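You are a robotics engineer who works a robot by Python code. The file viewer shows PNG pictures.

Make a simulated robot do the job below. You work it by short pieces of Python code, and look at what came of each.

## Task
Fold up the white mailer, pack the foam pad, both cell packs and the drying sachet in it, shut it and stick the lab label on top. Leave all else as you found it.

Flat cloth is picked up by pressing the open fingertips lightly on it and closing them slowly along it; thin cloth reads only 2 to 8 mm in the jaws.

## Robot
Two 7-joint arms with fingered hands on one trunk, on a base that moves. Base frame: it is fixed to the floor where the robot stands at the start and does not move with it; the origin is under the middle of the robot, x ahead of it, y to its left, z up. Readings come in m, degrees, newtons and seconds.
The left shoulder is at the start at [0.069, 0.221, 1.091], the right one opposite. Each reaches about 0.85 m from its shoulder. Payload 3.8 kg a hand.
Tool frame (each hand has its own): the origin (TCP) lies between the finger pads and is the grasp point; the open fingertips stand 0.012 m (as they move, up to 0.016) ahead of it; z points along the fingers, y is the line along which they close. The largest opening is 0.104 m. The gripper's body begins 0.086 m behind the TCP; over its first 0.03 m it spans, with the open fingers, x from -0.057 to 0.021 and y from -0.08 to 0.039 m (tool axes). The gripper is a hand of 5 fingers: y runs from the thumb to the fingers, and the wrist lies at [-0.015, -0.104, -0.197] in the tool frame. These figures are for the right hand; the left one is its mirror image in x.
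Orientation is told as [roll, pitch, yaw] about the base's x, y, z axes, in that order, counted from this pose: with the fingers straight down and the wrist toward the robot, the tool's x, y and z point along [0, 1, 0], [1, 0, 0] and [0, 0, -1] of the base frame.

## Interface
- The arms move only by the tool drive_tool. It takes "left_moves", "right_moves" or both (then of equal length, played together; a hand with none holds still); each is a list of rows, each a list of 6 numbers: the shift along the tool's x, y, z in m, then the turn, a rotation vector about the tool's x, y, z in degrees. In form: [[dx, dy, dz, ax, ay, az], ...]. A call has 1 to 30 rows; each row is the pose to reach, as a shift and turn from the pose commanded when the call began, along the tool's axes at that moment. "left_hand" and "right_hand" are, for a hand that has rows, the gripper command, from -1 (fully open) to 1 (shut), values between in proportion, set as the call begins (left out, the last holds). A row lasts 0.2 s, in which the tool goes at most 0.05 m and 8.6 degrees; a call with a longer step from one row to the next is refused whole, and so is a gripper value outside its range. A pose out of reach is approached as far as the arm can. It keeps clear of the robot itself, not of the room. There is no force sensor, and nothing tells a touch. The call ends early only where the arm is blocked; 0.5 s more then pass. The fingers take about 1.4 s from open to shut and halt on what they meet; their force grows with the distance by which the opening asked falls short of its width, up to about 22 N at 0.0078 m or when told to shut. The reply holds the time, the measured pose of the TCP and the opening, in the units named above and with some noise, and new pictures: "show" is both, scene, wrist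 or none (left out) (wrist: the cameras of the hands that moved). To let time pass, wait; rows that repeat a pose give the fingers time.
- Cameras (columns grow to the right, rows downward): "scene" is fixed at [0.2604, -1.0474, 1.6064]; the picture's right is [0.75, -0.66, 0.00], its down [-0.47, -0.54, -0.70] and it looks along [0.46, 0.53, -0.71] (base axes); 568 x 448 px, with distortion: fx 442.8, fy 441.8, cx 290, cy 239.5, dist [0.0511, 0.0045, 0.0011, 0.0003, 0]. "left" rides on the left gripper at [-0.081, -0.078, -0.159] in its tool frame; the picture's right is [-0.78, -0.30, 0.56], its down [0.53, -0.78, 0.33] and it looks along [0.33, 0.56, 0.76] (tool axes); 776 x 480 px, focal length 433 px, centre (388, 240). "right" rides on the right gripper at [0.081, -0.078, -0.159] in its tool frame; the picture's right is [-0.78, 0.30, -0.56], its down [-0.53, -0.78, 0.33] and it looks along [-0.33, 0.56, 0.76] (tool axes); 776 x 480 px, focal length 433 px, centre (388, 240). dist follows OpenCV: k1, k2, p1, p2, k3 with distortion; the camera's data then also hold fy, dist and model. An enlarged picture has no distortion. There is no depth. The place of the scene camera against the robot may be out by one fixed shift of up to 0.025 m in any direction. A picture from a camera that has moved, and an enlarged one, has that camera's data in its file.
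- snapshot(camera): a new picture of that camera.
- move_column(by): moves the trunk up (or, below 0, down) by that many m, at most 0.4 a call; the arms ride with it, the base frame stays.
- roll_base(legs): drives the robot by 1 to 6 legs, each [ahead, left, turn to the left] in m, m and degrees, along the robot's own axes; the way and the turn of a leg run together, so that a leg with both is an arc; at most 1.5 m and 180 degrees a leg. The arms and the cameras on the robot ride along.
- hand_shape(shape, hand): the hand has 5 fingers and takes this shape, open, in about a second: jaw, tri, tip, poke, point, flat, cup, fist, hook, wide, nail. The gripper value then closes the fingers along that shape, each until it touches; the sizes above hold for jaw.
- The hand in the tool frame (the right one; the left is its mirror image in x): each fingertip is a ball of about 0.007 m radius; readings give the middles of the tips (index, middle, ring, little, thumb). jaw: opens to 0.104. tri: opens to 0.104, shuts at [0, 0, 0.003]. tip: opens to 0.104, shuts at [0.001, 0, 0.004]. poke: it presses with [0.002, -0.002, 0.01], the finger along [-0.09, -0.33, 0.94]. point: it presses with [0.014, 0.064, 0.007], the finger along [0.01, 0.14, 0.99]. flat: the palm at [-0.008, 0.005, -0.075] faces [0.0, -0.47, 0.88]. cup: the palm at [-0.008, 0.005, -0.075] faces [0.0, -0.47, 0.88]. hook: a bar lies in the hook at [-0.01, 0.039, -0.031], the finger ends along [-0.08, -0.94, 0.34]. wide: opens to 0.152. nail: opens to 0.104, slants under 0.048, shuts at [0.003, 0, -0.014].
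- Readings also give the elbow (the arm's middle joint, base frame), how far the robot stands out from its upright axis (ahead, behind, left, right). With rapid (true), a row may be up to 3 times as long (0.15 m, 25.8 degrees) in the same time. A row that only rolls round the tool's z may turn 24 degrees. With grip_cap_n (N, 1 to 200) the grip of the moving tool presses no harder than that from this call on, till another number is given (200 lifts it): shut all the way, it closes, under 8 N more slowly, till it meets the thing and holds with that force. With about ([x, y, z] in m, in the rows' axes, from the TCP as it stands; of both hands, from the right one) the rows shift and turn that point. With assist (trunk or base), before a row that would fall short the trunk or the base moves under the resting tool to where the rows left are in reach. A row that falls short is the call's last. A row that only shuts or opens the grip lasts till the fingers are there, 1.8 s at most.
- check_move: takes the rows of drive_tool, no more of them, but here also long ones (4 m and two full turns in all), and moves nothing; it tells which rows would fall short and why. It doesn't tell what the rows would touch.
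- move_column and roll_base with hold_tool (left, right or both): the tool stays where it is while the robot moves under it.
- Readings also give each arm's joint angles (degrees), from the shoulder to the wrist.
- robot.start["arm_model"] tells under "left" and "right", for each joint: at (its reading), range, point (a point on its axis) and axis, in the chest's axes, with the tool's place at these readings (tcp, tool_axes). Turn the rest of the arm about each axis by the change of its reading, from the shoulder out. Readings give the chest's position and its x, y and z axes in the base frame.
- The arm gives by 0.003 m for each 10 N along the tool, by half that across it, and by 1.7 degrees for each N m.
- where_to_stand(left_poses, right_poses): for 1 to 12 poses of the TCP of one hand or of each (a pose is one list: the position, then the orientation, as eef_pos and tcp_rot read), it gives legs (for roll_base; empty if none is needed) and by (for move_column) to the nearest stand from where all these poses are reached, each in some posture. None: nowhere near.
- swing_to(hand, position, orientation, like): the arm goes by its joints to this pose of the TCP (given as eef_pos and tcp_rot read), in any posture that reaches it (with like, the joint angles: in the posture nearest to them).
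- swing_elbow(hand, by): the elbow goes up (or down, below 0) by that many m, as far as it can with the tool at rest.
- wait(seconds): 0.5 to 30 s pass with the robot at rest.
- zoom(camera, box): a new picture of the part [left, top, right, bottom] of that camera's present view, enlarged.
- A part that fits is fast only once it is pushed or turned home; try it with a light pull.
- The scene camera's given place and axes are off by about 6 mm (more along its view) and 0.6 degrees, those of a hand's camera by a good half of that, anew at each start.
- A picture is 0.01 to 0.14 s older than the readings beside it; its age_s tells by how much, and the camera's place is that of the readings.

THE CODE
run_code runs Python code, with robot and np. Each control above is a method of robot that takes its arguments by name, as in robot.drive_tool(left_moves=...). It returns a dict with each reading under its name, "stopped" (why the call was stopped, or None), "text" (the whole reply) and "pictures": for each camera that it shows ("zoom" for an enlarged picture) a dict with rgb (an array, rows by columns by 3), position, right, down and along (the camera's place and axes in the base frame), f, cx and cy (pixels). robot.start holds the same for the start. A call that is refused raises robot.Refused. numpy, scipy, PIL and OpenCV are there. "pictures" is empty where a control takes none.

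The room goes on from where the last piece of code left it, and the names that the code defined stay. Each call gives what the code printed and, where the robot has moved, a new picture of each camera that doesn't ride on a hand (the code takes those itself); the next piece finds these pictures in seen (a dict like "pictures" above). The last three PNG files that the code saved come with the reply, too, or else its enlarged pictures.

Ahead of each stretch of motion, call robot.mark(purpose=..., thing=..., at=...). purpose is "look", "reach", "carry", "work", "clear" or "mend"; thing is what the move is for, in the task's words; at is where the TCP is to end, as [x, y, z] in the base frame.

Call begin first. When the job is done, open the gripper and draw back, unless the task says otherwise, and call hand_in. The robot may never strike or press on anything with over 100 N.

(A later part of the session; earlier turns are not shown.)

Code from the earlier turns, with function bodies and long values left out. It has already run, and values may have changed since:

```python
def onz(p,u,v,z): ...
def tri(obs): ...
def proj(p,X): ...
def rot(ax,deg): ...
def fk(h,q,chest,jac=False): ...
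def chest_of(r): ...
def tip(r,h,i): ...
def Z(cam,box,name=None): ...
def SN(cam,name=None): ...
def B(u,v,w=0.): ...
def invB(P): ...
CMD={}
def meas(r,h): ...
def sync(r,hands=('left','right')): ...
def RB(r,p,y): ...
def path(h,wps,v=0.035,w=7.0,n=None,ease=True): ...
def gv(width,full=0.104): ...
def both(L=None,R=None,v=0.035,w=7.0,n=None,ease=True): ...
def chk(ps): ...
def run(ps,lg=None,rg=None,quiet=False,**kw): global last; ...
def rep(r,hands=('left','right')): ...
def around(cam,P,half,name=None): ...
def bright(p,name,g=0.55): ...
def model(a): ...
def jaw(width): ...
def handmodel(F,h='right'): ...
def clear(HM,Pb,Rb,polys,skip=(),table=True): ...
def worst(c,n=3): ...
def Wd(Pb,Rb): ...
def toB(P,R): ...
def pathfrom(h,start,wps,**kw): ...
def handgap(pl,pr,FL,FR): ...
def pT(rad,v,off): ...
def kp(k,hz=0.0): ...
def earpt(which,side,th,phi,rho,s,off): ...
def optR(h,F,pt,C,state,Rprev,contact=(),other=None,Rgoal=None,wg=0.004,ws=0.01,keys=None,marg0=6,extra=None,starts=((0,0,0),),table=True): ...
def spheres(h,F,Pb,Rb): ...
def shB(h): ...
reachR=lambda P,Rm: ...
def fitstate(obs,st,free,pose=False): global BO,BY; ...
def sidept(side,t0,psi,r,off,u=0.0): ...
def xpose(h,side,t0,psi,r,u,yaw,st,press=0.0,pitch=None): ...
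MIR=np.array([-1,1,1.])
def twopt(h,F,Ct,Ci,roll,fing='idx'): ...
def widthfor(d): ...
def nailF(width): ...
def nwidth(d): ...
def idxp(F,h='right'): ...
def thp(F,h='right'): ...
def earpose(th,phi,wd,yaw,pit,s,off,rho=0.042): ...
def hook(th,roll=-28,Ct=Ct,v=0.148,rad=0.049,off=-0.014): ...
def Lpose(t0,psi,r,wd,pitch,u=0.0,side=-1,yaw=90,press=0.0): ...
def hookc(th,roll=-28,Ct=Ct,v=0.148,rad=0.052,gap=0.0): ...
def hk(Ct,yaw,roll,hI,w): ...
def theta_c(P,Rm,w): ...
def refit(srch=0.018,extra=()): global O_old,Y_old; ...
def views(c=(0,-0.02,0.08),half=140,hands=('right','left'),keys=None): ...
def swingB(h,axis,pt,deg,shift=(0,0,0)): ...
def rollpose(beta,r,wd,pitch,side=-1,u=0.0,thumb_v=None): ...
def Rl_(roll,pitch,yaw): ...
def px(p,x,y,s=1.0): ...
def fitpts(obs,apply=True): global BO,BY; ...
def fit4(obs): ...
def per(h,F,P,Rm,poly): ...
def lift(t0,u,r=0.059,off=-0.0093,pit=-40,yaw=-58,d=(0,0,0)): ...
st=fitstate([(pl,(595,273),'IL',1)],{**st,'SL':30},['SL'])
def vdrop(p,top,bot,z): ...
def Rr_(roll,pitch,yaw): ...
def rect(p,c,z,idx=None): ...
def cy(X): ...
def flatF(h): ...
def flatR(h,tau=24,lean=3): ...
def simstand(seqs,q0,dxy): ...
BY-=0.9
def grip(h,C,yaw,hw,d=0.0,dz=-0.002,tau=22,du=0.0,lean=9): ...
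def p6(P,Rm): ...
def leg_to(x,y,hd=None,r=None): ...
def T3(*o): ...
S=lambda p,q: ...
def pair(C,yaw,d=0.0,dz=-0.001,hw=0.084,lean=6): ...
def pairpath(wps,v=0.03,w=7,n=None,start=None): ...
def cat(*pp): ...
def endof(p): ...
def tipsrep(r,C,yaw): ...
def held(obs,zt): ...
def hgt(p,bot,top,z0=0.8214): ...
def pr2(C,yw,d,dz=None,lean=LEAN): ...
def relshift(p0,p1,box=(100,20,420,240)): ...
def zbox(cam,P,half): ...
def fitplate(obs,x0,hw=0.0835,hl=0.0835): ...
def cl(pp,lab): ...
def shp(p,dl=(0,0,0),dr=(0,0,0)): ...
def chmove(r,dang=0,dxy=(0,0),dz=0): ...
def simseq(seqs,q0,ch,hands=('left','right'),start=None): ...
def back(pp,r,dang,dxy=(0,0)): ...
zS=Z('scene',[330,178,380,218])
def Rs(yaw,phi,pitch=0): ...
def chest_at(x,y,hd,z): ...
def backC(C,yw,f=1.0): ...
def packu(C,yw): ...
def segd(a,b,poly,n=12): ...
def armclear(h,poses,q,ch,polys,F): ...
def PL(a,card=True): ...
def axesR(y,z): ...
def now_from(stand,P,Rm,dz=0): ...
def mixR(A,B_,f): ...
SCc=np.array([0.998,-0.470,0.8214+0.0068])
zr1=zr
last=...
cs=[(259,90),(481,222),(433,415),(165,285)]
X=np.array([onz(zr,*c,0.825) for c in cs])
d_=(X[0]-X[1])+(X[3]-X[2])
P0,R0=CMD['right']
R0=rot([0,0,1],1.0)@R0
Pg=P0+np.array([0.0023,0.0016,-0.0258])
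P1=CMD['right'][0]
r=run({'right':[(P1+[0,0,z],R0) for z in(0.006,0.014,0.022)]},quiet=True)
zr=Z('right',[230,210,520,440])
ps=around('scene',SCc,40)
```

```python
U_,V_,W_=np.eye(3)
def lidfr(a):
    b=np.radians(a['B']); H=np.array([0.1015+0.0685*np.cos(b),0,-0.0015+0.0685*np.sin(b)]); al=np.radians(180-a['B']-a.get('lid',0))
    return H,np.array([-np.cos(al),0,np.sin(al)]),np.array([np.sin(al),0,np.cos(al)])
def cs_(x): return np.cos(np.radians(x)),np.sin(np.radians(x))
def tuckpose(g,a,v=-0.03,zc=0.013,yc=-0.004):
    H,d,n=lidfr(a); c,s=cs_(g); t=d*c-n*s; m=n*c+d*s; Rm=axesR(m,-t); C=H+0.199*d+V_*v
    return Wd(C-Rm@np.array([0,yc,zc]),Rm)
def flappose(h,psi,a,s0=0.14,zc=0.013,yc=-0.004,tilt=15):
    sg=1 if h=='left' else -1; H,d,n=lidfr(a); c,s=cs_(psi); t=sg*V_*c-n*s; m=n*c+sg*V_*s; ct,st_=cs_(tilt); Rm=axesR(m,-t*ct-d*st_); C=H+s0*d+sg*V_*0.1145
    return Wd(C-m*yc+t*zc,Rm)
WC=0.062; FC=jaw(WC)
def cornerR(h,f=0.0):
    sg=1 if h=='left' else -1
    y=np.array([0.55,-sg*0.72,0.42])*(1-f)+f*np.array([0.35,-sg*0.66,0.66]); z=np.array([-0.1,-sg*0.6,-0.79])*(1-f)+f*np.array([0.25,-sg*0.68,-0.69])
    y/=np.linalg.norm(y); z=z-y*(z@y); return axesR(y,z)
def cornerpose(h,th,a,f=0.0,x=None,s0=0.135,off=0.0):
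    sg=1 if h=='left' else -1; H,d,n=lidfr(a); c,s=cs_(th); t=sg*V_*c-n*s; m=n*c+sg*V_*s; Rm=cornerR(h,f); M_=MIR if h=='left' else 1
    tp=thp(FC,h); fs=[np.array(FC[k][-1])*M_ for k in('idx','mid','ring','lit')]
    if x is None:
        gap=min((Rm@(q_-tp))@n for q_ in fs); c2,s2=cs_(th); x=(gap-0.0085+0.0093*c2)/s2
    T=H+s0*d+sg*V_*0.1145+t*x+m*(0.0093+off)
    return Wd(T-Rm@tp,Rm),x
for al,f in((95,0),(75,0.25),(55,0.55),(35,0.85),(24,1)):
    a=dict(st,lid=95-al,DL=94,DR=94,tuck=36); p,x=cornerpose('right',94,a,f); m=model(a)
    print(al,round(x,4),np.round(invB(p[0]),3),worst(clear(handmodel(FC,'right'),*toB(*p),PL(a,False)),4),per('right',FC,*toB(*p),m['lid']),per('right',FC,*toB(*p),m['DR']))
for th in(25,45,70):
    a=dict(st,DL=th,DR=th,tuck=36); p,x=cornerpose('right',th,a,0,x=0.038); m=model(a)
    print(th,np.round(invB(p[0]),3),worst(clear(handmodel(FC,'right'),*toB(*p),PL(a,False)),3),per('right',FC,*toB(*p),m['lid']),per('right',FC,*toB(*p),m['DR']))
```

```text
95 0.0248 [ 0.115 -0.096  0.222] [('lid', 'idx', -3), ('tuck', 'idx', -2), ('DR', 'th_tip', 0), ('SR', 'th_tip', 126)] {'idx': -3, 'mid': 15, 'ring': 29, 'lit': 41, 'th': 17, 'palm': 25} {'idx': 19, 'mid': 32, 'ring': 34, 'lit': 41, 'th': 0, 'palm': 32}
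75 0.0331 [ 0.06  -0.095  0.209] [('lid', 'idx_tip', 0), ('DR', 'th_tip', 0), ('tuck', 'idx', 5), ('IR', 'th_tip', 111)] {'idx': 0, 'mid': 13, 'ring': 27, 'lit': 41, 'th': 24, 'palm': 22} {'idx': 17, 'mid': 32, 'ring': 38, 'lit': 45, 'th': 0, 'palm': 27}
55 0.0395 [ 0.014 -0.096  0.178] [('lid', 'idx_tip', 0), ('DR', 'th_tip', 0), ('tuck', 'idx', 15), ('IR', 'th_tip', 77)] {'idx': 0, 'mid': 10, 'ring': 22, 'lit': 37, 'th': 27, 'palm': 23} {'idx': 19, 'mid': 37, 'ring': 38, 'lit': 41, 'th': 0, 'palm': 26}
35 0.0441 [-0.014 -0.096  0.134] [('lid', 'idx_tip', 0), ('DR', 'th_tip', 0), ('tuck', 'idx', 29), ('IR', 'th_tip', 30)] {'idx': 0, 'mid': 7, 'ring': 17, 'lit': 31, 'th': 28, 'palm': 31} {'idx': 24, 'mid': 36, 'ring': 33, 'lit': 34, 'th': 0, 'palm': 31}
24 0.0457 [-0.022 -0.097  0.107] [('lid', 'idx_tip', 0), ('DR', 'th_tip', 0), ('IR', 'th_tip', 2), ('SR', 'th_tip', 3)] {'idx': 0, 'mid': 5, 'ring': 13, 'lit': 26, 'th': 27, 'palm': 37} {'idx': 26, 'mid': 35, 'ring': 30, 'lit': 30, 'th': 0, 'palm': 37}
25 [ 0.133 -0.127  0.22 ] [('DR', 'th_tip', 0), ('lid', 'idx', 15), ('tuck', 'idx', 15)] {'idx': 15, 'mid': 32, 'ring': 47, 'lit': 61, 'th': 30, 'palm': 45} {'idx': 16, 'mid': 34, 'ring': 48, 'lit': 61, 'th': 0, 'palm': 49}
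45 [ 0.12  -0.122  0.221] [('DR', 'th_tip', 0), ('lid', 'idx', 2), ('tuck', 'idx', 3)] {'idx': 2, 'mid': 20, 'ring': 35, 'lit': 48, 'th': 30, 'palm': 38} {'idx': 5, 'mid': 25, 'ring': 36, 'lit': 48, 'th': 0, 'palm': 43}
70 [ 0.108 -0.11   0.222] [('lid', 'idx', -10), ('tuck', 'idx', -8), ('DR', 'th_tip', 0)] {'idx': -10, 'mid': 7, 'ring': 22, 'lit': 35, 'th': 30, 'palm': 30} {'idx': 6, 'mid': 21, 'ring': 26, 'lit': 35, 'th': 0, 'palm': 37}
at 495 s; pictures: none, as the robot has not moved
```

```python
def cornerR(h,f=0.0):
    sg=1 if h=='left' else -1
    y=np.array([0.64,-sg*0.74,0.2])*(1-f)+f*np.array([0.48,-sg*0.80,0.36]); z=np.array([-0.35,-sg*0.5,-0.79])*(1-f)+f*np.array([0.05,-sg*0.38,-0.92])
    y/=np.linalg.norm(y); z=z-y*(z@y); return axesR(y,z)
S0=0.145
for al,f in((95,0),(75,0.2),(55,0.5),(35,0.85),(24,1)):
    a=dict(st,lid=95-al,DL=94,DR=94,tuck=36); p,x=cornerpose('right',94,a,f,s0=S0); m=model(a)
    print(al,round(x,4),np.round(invB(p[0]),3),worst(clear(handmodel(FC,'right'),*toB(*p),PL(a,False)),4),per('right',FC,*toB(*p),m['lid']),per('right',FC,*toB(*p),m['DR']))
for th in(15,25,45,70):
    a=dict(st,DL=th,DR=th,tuck=36); p,x=cornerpose('right',th,a,0,x=0.034,s0=S0); m=model(a)
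    print(th,np.round(invB(p[0]),3),worst(clear(handmodel(FC,'right'),*toB(*p),PL(a,False)),3),per('right',FC,*toB(*p),m['lid']),per('right',FC,*toB(*p),m['DR']))
PBX=(B(-0.015,-0.005,0.034),RB(0,0,5)@rot([1,0,0],-2))
a95=dict(st,DL=94,DR=94,tuck=36); a24=dict(a95,lid=71)
seqR=[('sachet',PBX),('up',(B(-0.03,-0.02,0.25),RB(0,-20,0))),('tuck0',tuckpose(10,st)),('tuck1',tuckpose(85,st)),('side',flappose('right',10,st,zc=0.10)),('flap0',flappose('right',10,st)),('flap1',flappose('right',68,st)),('out',flappose('right',60,st,zc=0.10)),('c0',cornerpose('right',20,st,0,x=0.034,s0=S0,off=0.02)[0]),('c1',cornerpose('right',94,a95,0,s0=S0)[0]),('c2',cornerpose('right',94,a24,1,s0=S0)[0])]
seqL=[('side',flappose('left',10,st,zc=0.10)),('flap0',flappose('left',10,st)),('flap1',flappose('left',68,st)),('out',flappose('left',60,st,zc=0.10)),('c0',cornerpose('left',20,st,0,x=0.034,s0=S0,off=0.02)[0]),('c1',cornerpose('left',94,a95,0,s0=S0)[0]),('c2',cornerpose('left',94,a24,1,s0=S0)[0])]
for sx in((0.10,-0.29,2.3),):
    ch=chest_at(*sx,1.203)
    simseq([(n_,{'right':p}) for n_,p in seqR],{'right':[40,30,-30,110,10,-70,60]},ch,hands=('right',))
    simseq([(n_,{'left':p}) for n_,p in seqL],{'left':[-9,31,34,124,103,-72,31]},ch,hands=('left',))
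```

```text
95 0.0337 [ 0.111 -0.094  0.224] [('DR', 'th_tip', 0), ('lid', 'idx_tip', 0), ('tuck', 'idx', 5), ('IR', 'th_tip', 137)] {'idx': 0, 'mid': 12, 'ring': 26, 'lit': 41, 'th': 24, 'palm': 28} {'idx': 24, 'mid': 38, 'ring': 40, 'lit': 45, 'th': 0, 'palm': 34}
75 0.0367 [ 0.058 -0.093  0.208] [('DR', 'th_tip', 0), ('lid', 'idx_tip', 0), ('tuck', 'idx', 18), ('IR', 'th_tip', 120)] {'idx': 0, 'mid': 10, 'ring': 22, 'lit': 38, 'th': 21, 'palm': 29} {'idx': 29, 'mid': 42, 'ring': 41, 'lit': 43, 'th': 0, 'palm': 33}
55 0.0353 [ 0.017 -0.093  0.178] [('lid', 'idx_tip', 0), ('DR', 'th_tip', 0), ('tuck', 'th', 25), ('IR', 'th_tip', 88)] {'idx': 0, 'mid': 7, 'ring': 18, 'lit': 34, 'th': 15, 'palm': 38} {'idx': 38, 'mid': 42, 'ring': 39, 'lit': 41, 'th': 0, 'palm': 39}
35 0.0315 [-0.01  -0.092  0.139] [('lid', 'idx_tip', 0), ('DR', 'th_tip', 0), ('tuck', 'th', 28), ('IR', 'th_tip', 46)] {'idx': 0, 'mid': 5, 'ring': 14, 'lit': 30, 'th': 11, 'palm': 49} {'idx': 43, 'mid': 42, 'ring': 38, 'lit': 39, 'th': 0, 'palm': 49}
24 0.0288 [-0.019 -0.092  0.115] [('lid', 'idx_tip', 0), ('DR', 'th_tip', 0), ('IR', 'th_tip', 22), ('SR', 'th_tip', 22)] {'idx': 0, 'mid': 3, 'ring': 11, 'lit': 27, 'th': 9, 'palm': 57} {'idx': 44, 'mid': 42, 'ring': 37, 'lit': 36, 'th': 0, 'palm': 57}
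15 [ 0.146 -0.123  0.221] [('DR', 'th_tip', 0), ('lid', 'th_tip', 26), ('tuck', 'idx', 39)] {'idx': 34, 'mid': 47, 'ring': 61, 'lit': 76, 'th': 26, 'palm': 59} {'idx': 39, 'mid': 49, 'ring': 61, 'lit': 76, 'th': 0, 'palm': 63}
25 [ 0.14  -0.122  0.221] [('DR', 'th_tip', 0), ('lid', 'th_tip', 26), ('tuck', 'idx', 33)] {'idx': 28, 'mid': 41, 'ring': 55, 'lit': 70, 'th': 26, 'palm': 54} {'idx': 33, 'mid': 44, 'ring': 55, 'lit': 70, 'th': 0, 'palm': 58}
45 [ 0.128 -0.118  0.222] [('DR', 'th_tip', 0), ('lid', 'idx_tip', 17), ('tuck', 'idx', 22)] {'idx': 17, 'mid': 29, 'ring': 43, 'lit': 58, 'th': 26, 'palm': 44} {'idx': 23, 'mid': 35, 'ring': 45, 'lit': 58, 'th': 0, 'palm': 49}
70 [ 0.117 -0.108  0.223] [('DR', 'th_tip', 0), ('lid', 'idx_tip', 5), ('tuck', 'idx', 10)] {'idx': 5, 'mid': 18, 'ring': 32, 'lit': 47, 'th': 26, 'palm': 34} {'idx': 18, 'mid': 33, 'ring': 38, 'lit': 47, 'th': 0, 'palm': 39}
right
   ('sachet', 30, np.float64(0.0), [37, 21, -55, 109, 8, -85, 53], [0.31, -0.59, 0.97])
   ('up', 14, np.float64(0.0), [88, 34, -79, 130, 32, -99, 85], [0.4, -0.64, 1.17])
   ('tuck0', 19, np.float64(0.0), [102, 24, -85, 84, 59, -78, 62], [0.42, -0.59, 1.24])
   ('tuck1', 32, np.float64(0.0), [44, 26, -62, 104, -70, -61, 94], [0.33, -0.61, 0.99])
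   ('side', 26, np.float64(0.0), [29, 51, -19, 92, 103, -39, 35], [0.26, -0.73, 1.04])
   ('flap0', 50, np.float64(0.0), [34, 40, -23, 94, 82, -38, 49], [0.29, -0.68, 1.01])
   ('flap1', 26, np.float64(0.0), [18, 3, -22, 115, -37, -66, 117], [0.23, -0.51, 0.92])
   ('out', 9, np.float64(0.0), [2, 10, -12, 135, -19, -62, 105], [0.16, -0.56, 0.91])
   ('c0', 4, np.float64(0.012), [90, 10, -32, 6, 92, -89, -48], [0.44, -0.53, 1.2])
   ('c1', 0, np.float64(1.307), [170, -23, -35, 2, 86, -108, -172], [0.18, -0.38, 1.46])
   ('c2', 0, np.float64(1.358), [170, -23, -31, 2, 89, -114, -172], [0.18, -0.38, 1.46])
left
   ('side', 52, np.float64(0.0), [26, 34, -2, 92, 85, -54, 37], [0.23, 0.1, 0.98])
   ('flap0', 49, np.float64(0.0), [30, 29, -11, 95, 73, -48, 46], [0.25, 0.07, 0.98])
   ('flap1', 25, np.float64(0.0), [18, 2, -23, 115, -37, -66, 117], [0.22, -0.06, 0.92])
   ('out', 10, np.float64(0.0), [2, 10, -13, 134, -20, -62, 106], [0.14, -0.02, 0.91])
   ('c0', 1, np.float64(0.012), [91, 9, -31, 3, 91, -89, -49], [0.42, -0.03, 1.21])
   ('c1', 0, np.float64(1.309), [170, -23, -34, 2, 86, -109, -172], [0.18, -0.2, 1.46])
   ('c2', 0, np.float64(1.36), [170, -23, -30, 2, 89, -114, -172], [0.17, -0.19, 1.46])
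at 495 s; pictures: none, as the robot has not moved
```

```python
FP=jaw(0.004)
def steerpose(h,th,a,psi=66,pitch=12,s0=0.15,x=0.038):
    sg=1 if h=='left' else -1; H,d,n=lidfr(a); c,s=cs_(th); t=sg*V_*c-n*s
    c2,s2=cs_(psi); zz=U_*s2-sg*V_*c2; yy=U_*c2+sg*V_*s2; Q=rot([0,1,0],pitch); Rm=axesR(Q@yy,Q@zz)
    T=H+s0*d+sg*V_*0.1145+t*x
    return Wd(T-Rm@np.array([0,0,0.003]),Rm)
for al,pitch in((95,20),(75,18),(55,14),(40,10),(34,10)):
    a=dict(st,lid=95-al,DL=93,DR=93,tuck=36); p=steerpose('right',93,a,pitch=pitch); m=model(a)
    print(al,np.round(invB(p[0]),3),worst(clear(handmodel(FP,'right'),*toB(*p),PL(a,False)),5),per('right',FP,*toB(*p),m['DR']),handgap([toB(*steerpose('left',93,a,pitch=pitch))],[toB(*p)],FP,FP)[0])
def frontpose(ph,a,el=38,x=None,v=-0.02,off=0.0,F=None,yaw=0):
    F=F or FC; H,d,n=lidfr(a); c,s=cs_(ph); t=d*c-n*s; m=n*c+d*s; ce,se=cs_(el); Rm=rot([0,0,1],yaw)@axesR([ce,0,se],[se,0,-ce]); tp=thp(F)
    if x is None:
        gap=min((Rm@(np.array(F[k][-1])-tp))@n for k in('idx','mid','ring','lit')); x=(gap-0.0085+0.0093*c)/s
    T=H+0.199*d+V_*v+t*x+m*(0.0093+off); return Wd(T-Rm@tp,Rm),x
a40=dict(st,lid=55,DL=90,DR=90,tuck=36); a13=dict(a40,lid=82,tuck=103)
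seqR=[('sachet',PBX),('up',(B(-0.02,-0.02,0.25),RB(0,-20,0))),('tuck0',tuckpose(10,st)),('tuck1',tuckpose(85,st)),('side',flappose('right',10,st,zc=0.10)),('flap0',flappose('right',10,st)),('flap1',flappose('right',55,st)),('st0',steerpose('right',93,st,pitch=20)),('st1',steerpose('right',93,a40,pitch=10)),('f0',frontpose(36,a40,x=0.04,off=0.02)[0]),('f1',frontpose(103,a13)[0])]
seqL=[('side',flappose('left',10,st,zc=0.10)),('flap0',flappose('left',10,st)),('flap1',flappose('left',55,st)),('st0',steerpose('left',93,st,pitch=20)),('st1',steerpose('left',93,a40,pitch=10))]
for sx in((0.05,-0.295,2.3),):
    ch=chest_at(*sx,1.203)
    simseq([(n_,{'right':p}) for n_,p in seqR],{'right':[40,30,-30,110,10,-70,60]},ch,hands=('right',))
    simseq([(n_,{'left':p}) for n_,p in seqL],{'left':[-9,31,34,124,103,-72,31]},ch,hands=('left',))
```

```text
95 [ 0.08  -0.114  0.22 ] [('DR', 'th', -3), ('lid', 'idx_tip', 24), ('tuck', 'idx_tip', 47), ('SR', 'lit_tip', 107), ('IR', 'lit_tip', 107)] {'idx': -1, 'mid': -1, 'ring': 2, 'lit': 10, 'th': -3, 'palm': 59} (108, 'wrist_tip', 'wrist_tip')
75 [ 0.029 -0.114  0.203] [('DR', 'th', -5), ('lid', 'idx_tip', 23), ('tuck', 'idx_tip', 48), ('SR', 'lit_tip', 88), ('IR', 'lit_tip', 89)] {'idx': -1, 'mid': -1, 'ring': 3, 'lit': 12, 'th': -5, 'palm': 56} (108, 'wrist_tip', 'wrist_tip')
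55 [-0.012 -0.114  0.169] [('DR', 'th', -4), ('lid', 'idx_tip', 22), ('tuck', 'idx', 49), ('SR', 'lit_tip', 53), ('IR', 'lit_tip', 54)] {'idx': -1, 'mid': 0, 'ring': 3, 'lit': 16, 'th': -4, 'palm': 57} (108, 'wrist_tip', 'wrist_tip')
40 [-0.035 -0.114  0.135] [('DR', 'th', -4), ('SR', 'lit_tip', 18), ('IR', 'lit_tip', 20), ('lid', 'idx_tip', 23), ('tuck', 'th', 34)] {'idx': -1, 'mid': 0, 'ring': 3, 'lit': 18, 'th': -4, 'palm': 58} (108, 'wrist_tip', 'wrist_tip')
34 [-0.041 -0.114  0.12 ] [('DR', 'th', -4), ('SR', 'lit_tip', 4), ('IR', 'lit_tip', 7), ('lid', 'idx_tip', 23), ('tuck', 'th', 25)] {'idx': -1, 'mid': 0, 'ring': 3, 'lit': 19, 'th': -4, 'palm': 57} (108, 'wrist_tip', 'wrist_tip')
right
   ('sachet', 34, np.float64(0.0), [43, 18, -55, 99, 12, -81, 51], [0.28, -0.57, 0.99])
   ('up', 22, np.float64(0.0), [83, 32, -74, 118, 29, -93, 76], [0.36, -0.63, 1.15])
   ('tuck0', 26, np.float64(0.0), [99, 17, -80, 68, 56, -75, 52], [0.38, -0.56, 1.22])
   ('tuck1', 41, np.float64(0.0), [49, 22, -62, 92, -70, -57, 100], [0.3, -0.59, 1.01])
   ('side', 38, np.float64(0.0), [41, 43, -23, 78, 101, -44, 30], [0.25, -0.7, 1.04])
   ('flap0', 55, np.float64(0.0), [42, 32, -24, 80, 84, -41, 41], [0.27, -0.65, 1.01])
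   ('flap1', 30, np.float64(0.0), [25, 7, -16, 106, -15, -54, 106], [0.22, -0.54, 0.94])
   ('st0', 24, np.float64(0.0), [23, 1, -22, 111, -31, -68, 119], [0.21, -0.5, 0.93])
   ('st1', 21, np.float64(0.0), [-11, -1, -22, 123, -59, -42, 137], [0.04, -0.5, 0.91])
   ('f0', 11, np.float64(0.0), [26, 6, -42, 131, -30, -85, 35], [0.22, -0.52, 0.93])
   ('f1', 13, np.float64(0.0), [8, 16, -47, 121, -46, -63, 57], [0.13, -0.57, 0.91])
left
   ('side', 54, np.float64(0.0), [37, 31, -6, 78, 86, -55, 31], [0.23, 0.08, 1.0])
   ('flap0', 48, np.float64(0.0), [40, 25, -14, 80, 76, -48, 39], [0.25, 0.05, 0.99])
   ('flap1', 30, np.float64(0.0), [25, 7, -16, 106, -14, -54, 105], [0.2, -0.04, 0.93])
   ('st0', 24, np.float64(0.0), [23, 1, -21, 111, -31, -68, 118], [0.19, -0.07, 0.93])
   ('st1', 21, np.float64(0.0), [-11, -1, -22, 123, -59, -42, 137], [0.02, -0.09, 0.91])
at 495 s; pictures: none, as the robot has not moved
```

```python
LST=(0.06,-0.295,2.3)
def yawR(R0,dy): return rot([0,0,1],dy)@R0
P1,R0=CMD['right']
wps=[(np.array([0.988,-0.468,0.872]),yawR(R0,10)),(np.array([0.935,-0.485,0.895]),yawR(R0,42)),(np.array([0.865,-0.555,0.885]),yawR(R0,74))]
PS={'right':path('right',wps,v=0.025,w=6.5)}
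o,q=armclear('right',PS['right'],np.array(last['right_joint angles']),chest_of(last),PL(st),nailF(0.054)); print(o,np.round(q)); rr=chk(PS)
# sweep of the hand and forearm while the base rolls
x0,y0,h0=last['robot x, y, heading']; Pe,Re=PS['right'][-1]; _,_,pts=fk('right',q,chest_of(last))
for f in np.linspace(0,1,6):
    Q=rot([0,0,1],(LST[2]-h0)*f); o0=np.array([x0,y0,0]); o1=o0+f*np.array([LST[0]-x0,LST[1]-y0,0]); T=lambda X:o1+Q@(X-o0)
    Lh=(T(CMD['left'][0]),Q@CMD['left'][1])
    print(round(f,1),np.round(T(Pe),3),worst(clear(handmodel(nailF(0.054)),*toB(T(Pe),Q@Re),PL(st)),2),'elb',np.round(T(pts[3]),2),'left',np.round(Lh[0],2),worst(clear(handmodel(jaw(.1),'left'),*toB(*Lh),PL(st)),1))
```

```text
[(('card', 'lit', 19), (62, 'DR'), 17, 0), (('card', 'lit', 21), (66, 'DR'), 17, 0), (('card', 'lit', 21), (69, 'DR'), 20, 0), (('card', 'lit', 21), (71, 'DR'), 23, 0), (('card', 'ring', 23), (72, 'DR'), 26, 0), (('card', 'ring', 24), (73, 'DR'), 30, 0), (('card', 'ring', 28), (73, 'DR'), 33, 0), (('card', 'ring', 31), (75, 'DR'), 37, 0), (('card', 'ring', 33), (80, 'DR'), 40, 0), (('card', 'ring', 37), (90, 'DR'), 37, 0), (('card', 'idx', 41), (103, 'DR'), 34, 0), (('DR', 'cam', 41), (118, 'DR'), 31, 0), (('DR', 'cam', 47), (132, 'DR'), 30, 0), (('card', 'idx', 56), (145, 'DR'), 29, 0)] [ 71.  97. -63. 115.  71. -50.  33.]
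every row is in reach
right fingertips at the last pose, as now bent (base frame): [[0.889, -0.541, 0.899], [0.863, -0.566, 0.941], [0.868, -0.582, 0.948], [0.874, -0.593, 0.953], [0.837, -0.57, 0.898]]
0.0 [ 0.865 -0.555  0.885] [('card', 'idx', 56), ('DR', 'cam', 58)] elb [ 0.56 -0.87  1.11] left [ 0.39 -0.06  0.98] [('table', 'lit_tip', 118)]
0.2 [ 0.823 -0.591  0.885] [('table', 'th_tip', 66), ('DR', 'cam', 76)] elb [ 0.48 -0.87  1.11] left [ 0.41 -0.04  0.98] [('table', 'lit_tip', 118)]
0.4 [ 0.773 -0.625  0.885] [('table', 'th_tip', 66), ('DR', 'cam', 107)] elb [ 0.4  -0.86  1.11] left [ 0.42 -0.03  0.98] [('table', 'lit_tip', 118)]
0.6 [ 0.715 -0.656  0.885] [('table', 'th_tip', 66), ('DR', 'cam', 149)] elb [ 0.32 -0.85  1.11] left [ 0.43 -0.03  0.98] [('table', 'lit_tip', 118)]
0.8 [ 0.65  -0.684  0.885] [('table', 'th_tip', 66), ('DR', 'cam', 198)] elb [ 0.24 -0.83  1.11] left [ 0.44 -0.03  0.98] [('table', 'lit_tip', 118)]
1.0 [ 0.577 -0.707  0.885] [('table', 'th_tip', 66), ('SR', 'cam', 237)] elb [ 0.15 -0.81  1.11] left [ 0.44 -0.03  0.98] [('table', 'lit_tip', 118)]
at 495 s; pictures: scene
```

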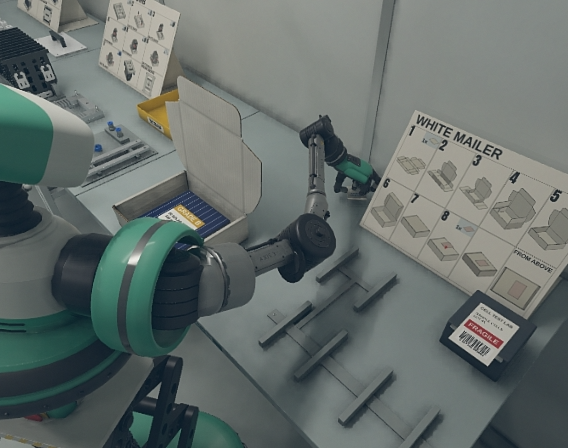

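```python
def leg_arc(x,y,hd,r=None):
    r=r or last; x0,y0,h0=r['robot x, y, heading']; dh=hd-h0; d=rot([0,0,1],-h0-dh/2)@np.array([x-x0,y-y0,0])/np.sinc(np.radians(dh/2)/np.pi); return [round(float(d[0]),4),round(float(d[1]),4),round(float(dh),2)]
r=run(PS,quiet=True); print(r['right_width'],r['stopped'])
if not r['stopped'] and r['right_width']>0.035:
    r=robot.roll_base(legs=[leg_arc(*LST)]); last=r; print(r['stopped'],r['robot x, y, heading']); sync(r); rep(r)
zr=Z('right',[230,210,520,440]); bright(zr,'z.png',0.8)
```

```text
0.044 None
None [0.0567, -0.292, 1.9]
t 500.4 stopped: None
  left box [-0.1386  0.2499  0.1573] err mm [0. 0. 0.] ang 0.0 w 0.0992 q [-7, 28, 41, 129, 106, -74, 32] elb [0.05 0.08 0.85]
     idx [-0.0793  0.2462  0.1627] mid [-0.081   0.2499  0.1465] thumb [-0.1977  0.2467  0.1578]
  right box [-0.0289 -0.4267  0.0607] err mm [0. 0. 0.] ang 0.0 w 0.0434 q [40, 100, -37, 115, 73, -45, 36] elb [ 0.15 -0.8   1.14]
     idx [ 0.0004 -0.4273  0.0761] mid [-0.0341 -0.4344  0.1184] thumb [-0.0594 -0.423   0.0741]
at 500 s; pictures: scene, z.png
```

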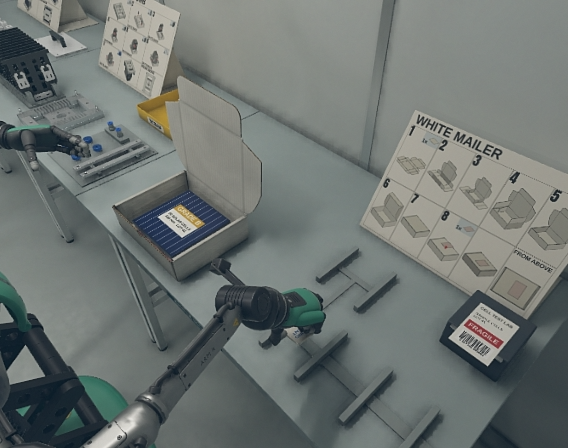

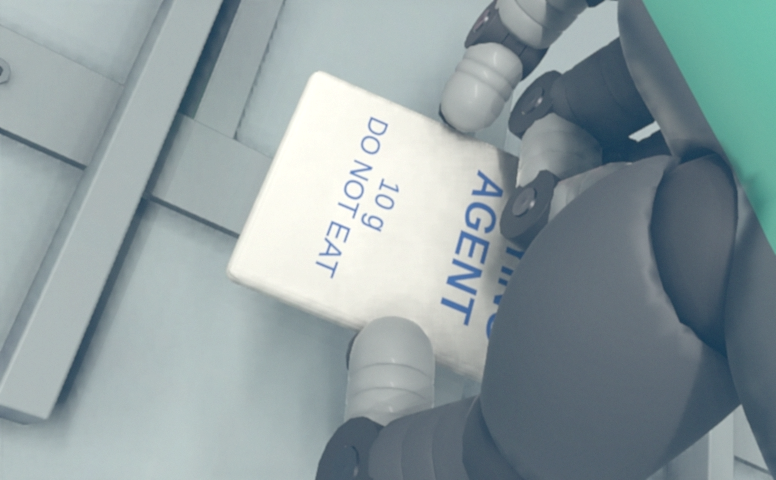

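```python
P1,R1=CMD['right']; Rb=yawR(R1,8)
wps=[(B(-0.015,-0.22,0.098),yawR(R1,3)),(B(-0.008,-0.05,0.098),Rb),(B(-0.005,-0.005,0.075),Rb),(B(-0.005,-0.003,0.042),Rb)]
p1=path('right',wps,v=0.03); p2=pathfrom('right',p1[-1],[(B(-0.005,-0.003,0.0292),Rb)],n=3); PS={'right':p1+p2}
o,q=armclear('right',PS['right'],np.array(last['right_joint angles']),chest_of(last),PL(st),nailF(0.054)); print(min(a[0][2] for a in o),min(a[1] for a in o),np.round(q)); rr=chk(PS)
if 'every row' in rr['text'] and min(a[0][2] for a in o)>15:
    r=run(PS)
    zr=Z('right',[230,210,520,440]); bright(zr,'z.png',0.8)
    ps=around('scene',B(0,0,0.04),60); bright(ps,'s.png',0.6)
```

```text
30 (109, 'F') [ 94.  30. -90. 111.  43. -82.  82.]
every row is in reach
right fingertips at the last pose, as now bent (base frame): [[0.609, -0.273, 0.868], [0.576, -0.286, 0.91], [0.575, -0.303, 0.917], [0.575, -0.315, 0.922], [0.55, -0.28, 0.866]]
t 505.1 stopped: None
  right box [-0.0069 -0.0047  0.0304] err mm [-1.9 -1.7  1.2] ang 0.2 w 0.0433 q [66, 24, -62, 112, 25, -95, 63] elb [ 0.37 -0.59  0.94]
     idx [ 0.0212 -0.0029  0.0452] mid [-0.0112 -0.0131  0.0881] thumb [-0.0371 -0.0046  0.0445]
at 505 s; pictures: scene, z.png, s.png
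```

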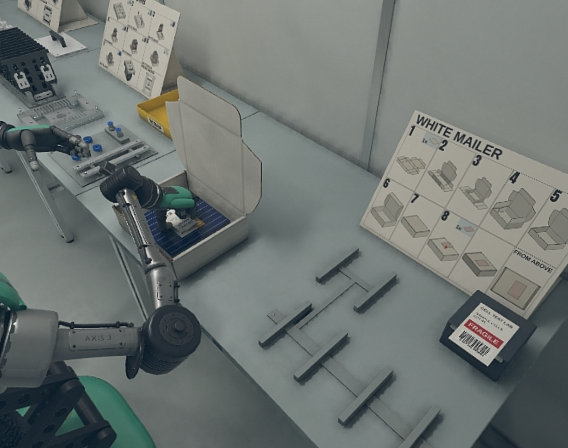

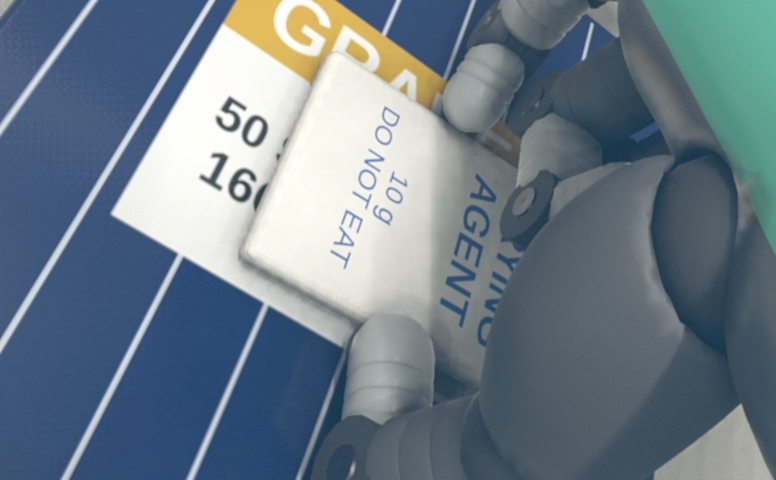

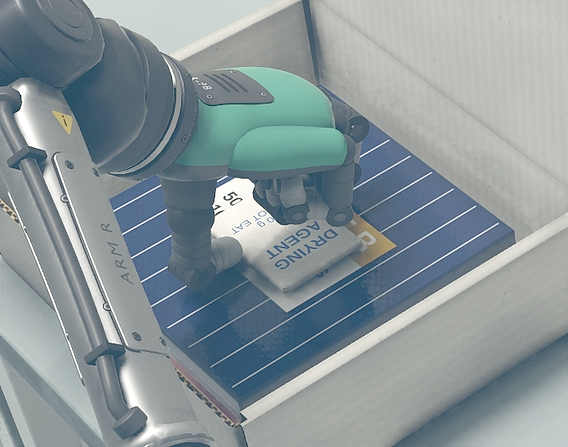

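```python
P1,R1=CMD['right']
robot.mark(purpose='clear',thing='drying sachet',at=(P1+[0,0,0.13]).tolist())
r=run({'right':[(P1+[0,0,z],R1) for z in(0.0,0.002,0.004,0.008,0.018,0.034)]},rg=gv(0.064),grip_cap_n=200,quiet=True); print(r['right_width'])
zr=Z('right',[230,210,520,440]); bright(zr,'z.png',0.8)
if r['right_width']>0.055:
    r=robot.move_column(by=0.1); last=r; sync(r); rep(r); print(r['chest position'])
    views(c=(0.04,0,0.15),half=130,hands=('right',))
```

```text
0.0636
t 510.0 stopped: None
  left box [-0.1394  0.2491  0.2563] err mm [0. 0. 0.] ang 0.0 w 0.0992 q [-8, 28, 35, 124, 102, -74, 31] elb [0.05 0.08 0.95]
     idx [-0.0801  0.2453  0.2615] mid [-0.0819  0.2489  0.2453] thumb [-0.1985  0.246   0.257 ]
  right box [-0.0069 -0.0061  0.1613] err mm [0. 0. 0.] ang 0.0 w 0.0636 q [50, 12, -45, 105, 14, -99, 45] elb [ 0.32 -0.54  1.01]
     idx [ 0.032  -0.005   0.1657] mid [-0.0122 -0.0143  0.2083] thumb [-0.0464 -0.0076  0.1628]
[0.0543, -0.2947, 1.2046]
at 510 s; pictures: scene, z.png, s.png, r.png
```

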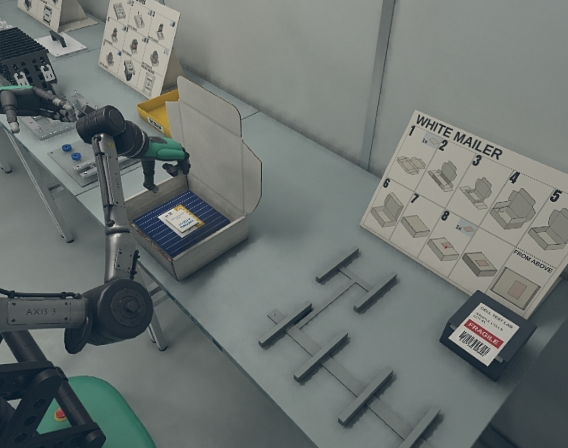

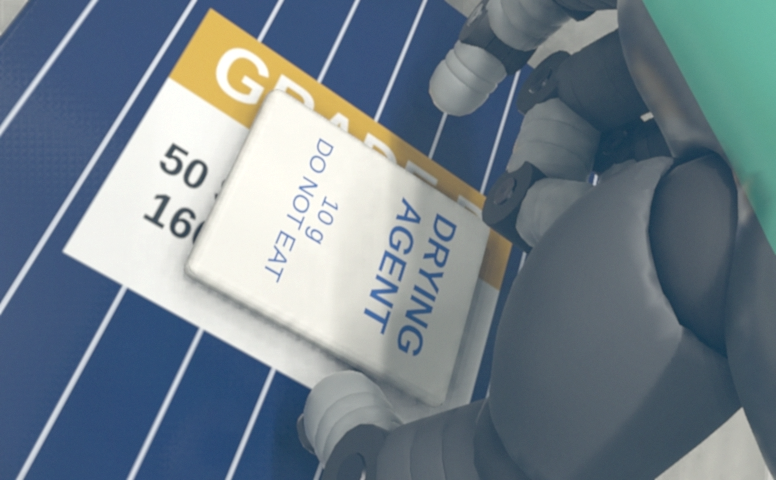

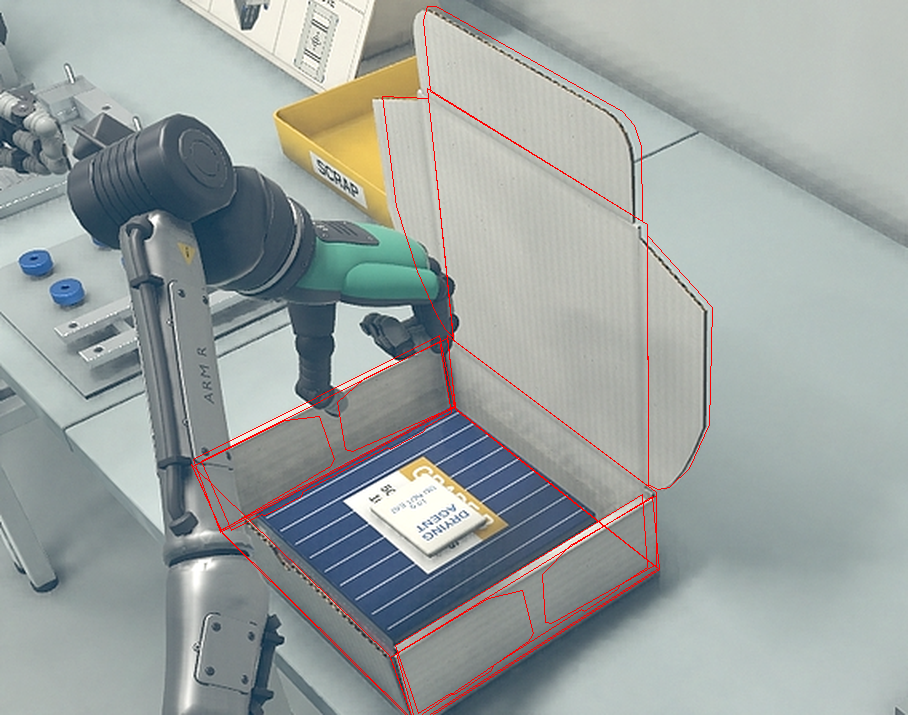

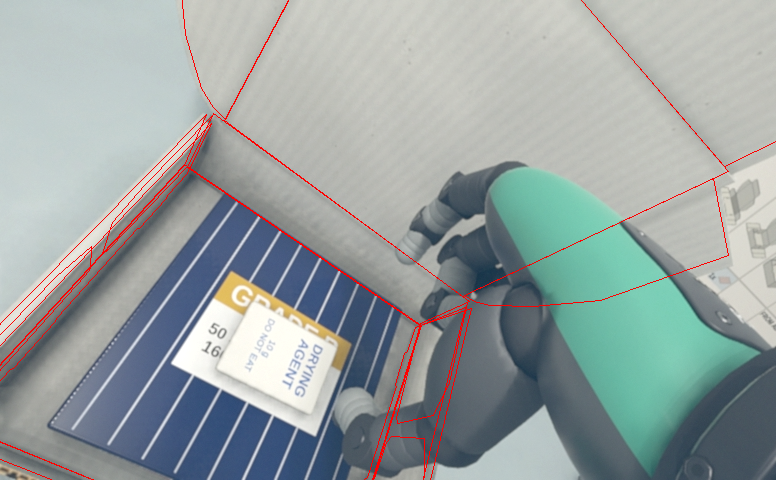

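```python
ps=around('scene',B(0.04,0,0.15),130); pr=SN('right')
obs=[(ps,px(ps,637,224,1.6),'lid',1),(ps,px(ps,706,309,1.6),'DR',5),(ps,px(ps,374,99,1.6),'DL',5),(ps,px(ps,705,426,1.6),'DR',4),(pr,(730,173),'lid',1),(ps,px(ps,655,494,1.6),'SR',2),(ps,px(ps,399,657,1.6),'SR',1)]
a=fitstate(obs,st,['lid']); a=fitstate(obs,st,['B']); st=a
FJ=jaw(0.036); FK_=jaw(0.008)
def lift_(p,dv): return (p[0]+rot([0,0,1],BY)@np.array(dv),p[1])
H,d,n=lidfr(st); T0=tuckpose(10,st,yc=-0.001)
wR=[(B(0.0,-0.02,0.27),mixR(CMD['right'][1],tuckpose(22,st)[1],0.6)),(B(0.075,-0.03,0.365),tuckpose(22,st)[1]),lift_(tuckpose(14,st,yc=0),d*0.082)]
wL=[flappose('left',10,st,zc=0.095,yc=-0.001)]
PS=both(wL,wR,v=0.04,w=8)
for h in PS:
    o,q=armclear(h,PS[h],np.array(last[h+'_joint angles']),chest_of(last),PL(st,False),jaw(0.06)); print(h,[x_[0] for x_ in o],min(x_[1] for x_ in o),np.round(q))
rr=chk(PS)
```

```text
{'F': 87, 'B': 85, 'BR': 90, 'FR': 90, 'SR': 90, 'IR': 180, 'BL': 90, 'FL': 90, 'SL': 90, 'IL': 180, 'lid': 1.8} res [ 1.4  2.5  0.   1.1  1.5 -0.   1.   0.3  1.   3.9 -1.6  1.7 -1.9 -2.3]
{'F': 87, 'B': 86.2, 'BR': 90, 'FR': 90, 'SR': 90, 'IR': 180, 'BL': 90, 'FL': 90, 'SL': 90, 'IL': 180} res [ 1.7  2.4  0.1  1.1  1.5 -0.1  0.4  0.6  0.9  3.6 -1.6  1.7 -1.9 -2.3]
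left [('SL', 'ring_tip', 194), ('DL', 'mid', 175), ('DL', 'mid', 148), ('DL', 'idx_tip', 119), ('DL', 'idx_tip', 90), ('DL', 'idx_tip', 63), ('DL', 'idx_tip', 41), ('DL', 'idx_tip', 30), ('DL', 'idx_tip', 33)] (211, 'DL') [ 32.  29.  -2.  83.  83. -56.  31.]
right [('lid', 'mid', 63), ('lid', 'mid', 65), ('lid', 'mid', 67), ('tuck', 'mid', 62), ('tuck', 'mid', 43), ('tuck', 'mid_tip', 29), ('tuck', 'mid_tip', 34), ('tuck', 'mid_tip', 33), ('tuck', 'th_tip', 35)] (197, 'F') [107.  19. -81.  73.  59. -78.  55.]
every row is in reach
left fingertips at the last pose, as now bent (base frame): [[0.738, -0.05, 1.035], [0.736, -0.046, 1.019], [0.735, -0.039, 1.004], [0.726, -0.017, 0.994], [0.622, -0.073, 1.038]]
right fingertips at the last pose, as now bent (base frame): [[0.748, -0.295, 1.195], [0.697, -0.305, 1.233], [0.694, -0.322, 1.24], [0.692, -0.333, 1.246], [0.67, -0.298, 1.182]]
at 510 s; pictures: scene, 1146_zoom.png
```

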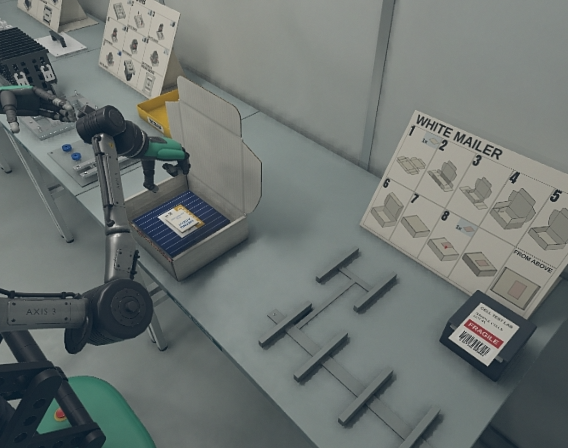

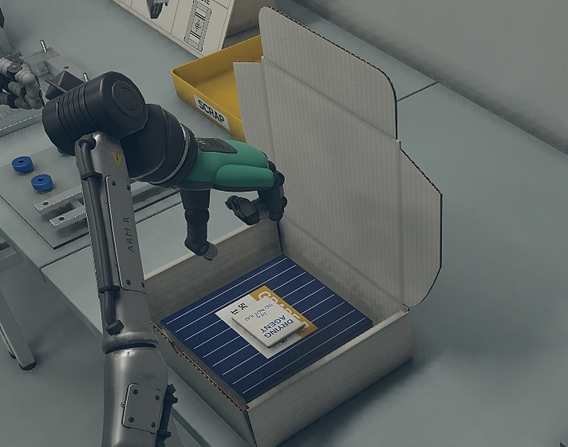

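```python
robot.mark(purpose='reach',thing='tuck flap of the white mailer',at=T0[0].tolist())
r=robot.hand_shape(shape='jaw',hand='right'); last=r
r=run(PS,lg=gv(0.036),rg=gv(0.036))
views(c=(0.11,0,0.24),half=110,keys=['lid','DL','DR','tuck'])
```

```text
t 513.8 stopped: None
  left box [0.1006 0.2097 0.2103] err mm [0.7 1.4 2.8] ang 0.5 w 0.036 q [32, 28, -1, 84, 81, -57, 32] elb [0.22 0.07 0.98]
     idx [0.1265 0.2092 0.2134] mid [0.1237 0.2129 0.1967] thumb [0.0759 0.2014 0.211 ]
  right box [ 0.1201 -0.03    0.3616] err mm [-2.2 -0.   1.6] ang 0.4 w 0.0356 q [86, 9, -47, 74, 30, -93, 40] elb [ 0.4  -0.53  1.18]
     idx [ 0.1454 -0.0243  0.3614] mid [ 0.1455 -0.0418  0.3626] thumb [ 0.0944 -0.0304  0.3543]
at 514 s; pictures: scene, s.png, r.png, l.png
```

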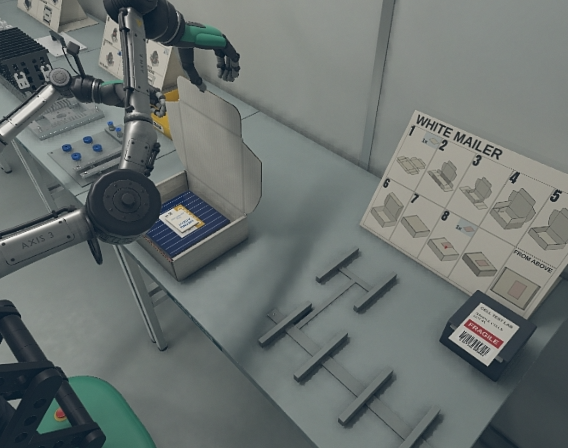

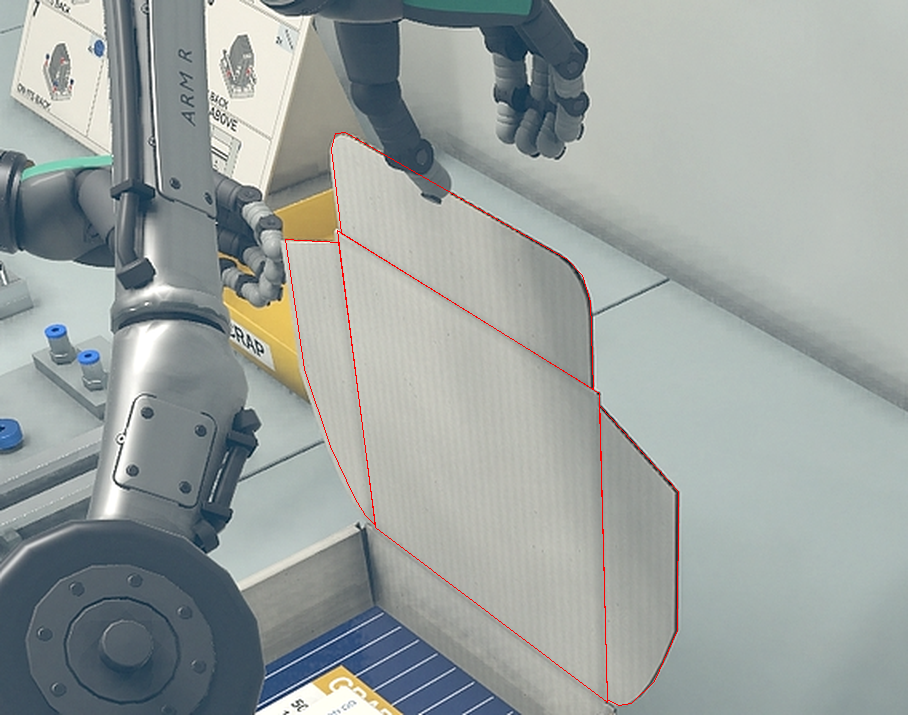

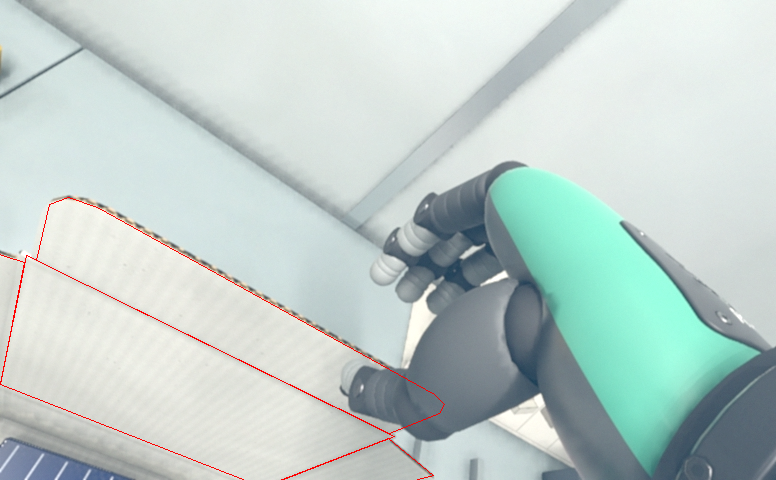

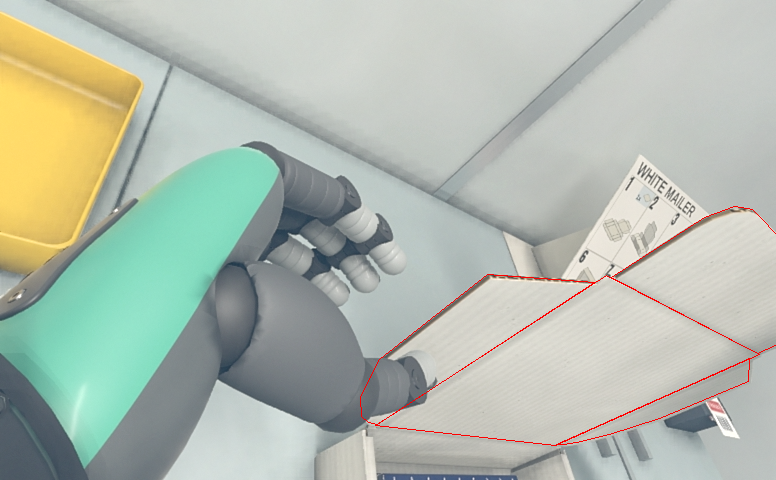

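```python
p1={'right':path('right',[tuckpose(10,st,yc=-0.002)],n=5)}
gs=np.linspace(10,85,14)[1:]; p2={'right':[tuckpose(g,st,yc=-0.004) for g in gs]}
rr=chk(cat(p1,p2))
for g in(10,40,85):
    a=dict(st,tuck=max(0,g-18)); p=tuckpose(g,st); print(g,per('right',FK_,*toB(*p),model(a)['tuck']),per('right',FK_,*toB(*p),model(a)['lid']))
print(handgap([toB(*CMD['left'])]*13,[toB(*p) for p in p2['right']],FJ,FK_))
if 'every row' in rr['text']:
    r=run(p1,quiet=True)
    robot.mark(purpose='work',thing='tuck flap of the white mailer',at=p2['right'][-1][0].tolist())
    r=run(p2,rg=gv(0.008))
    st['tuck']=67; views(c=(0.09,0,0.22),half=110,keys=['lid','DL','DR','tuck'])
```

```text
every row is in reach
right fingertips at the last pose, as now bent (base frame): [[0.702, -0.291, 1.122], [0.703, -0.308, 1.122], [0.7, -0.324, 1.123], [0.689, -0.339, 1.127], [0.694, -0.297, 1.071]]
10 {'idx': 5, 'mid': 5, 'ring': 5, 'lit': 3, 'th': 0, 'palm': 21} {'idx': 9, 'mid': 9, 'ring': 12, 'lit': 23, 'th': 4, 'palm': 84}
40 {'idx': -1, 'mid': 3, 'ring': 3, 'lit': -6, 'th': 1, 'palm': 23} {'idx': 9, 'mid': 9, 'ring': 12, 'lit': 23, 'th': 4, 'palm': 84}
85 {'idx': -1, 'mid': 3, 'ring': 3, 'lit': -6, 'th': 1, 'palm': 23} {'idx': 9, 'mid': 9, 'ring': 12, 'lit': 23, 'th': 1, 'palm': 84}
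((171, 'th_tip', 'cam'), 12)
t 518.5 stopped: None
  right box [ 0.1045 -0.0286  0.2744] err mm [-2.5  1.4  3.1] ang 0.5 w 0.0086 q [53, 26, -70, 95, -67, -64, 102] elb [ 0.32 -0.61  1.03]
     idx [ 0.1089 -0.0232  0.2829] mid [ 0.1096 -0.0396  0.2856] thumb [ 0.1059 -0.0288  0.2634]
at 518 s; pictures: scene, s.png, r.png, l.png
```

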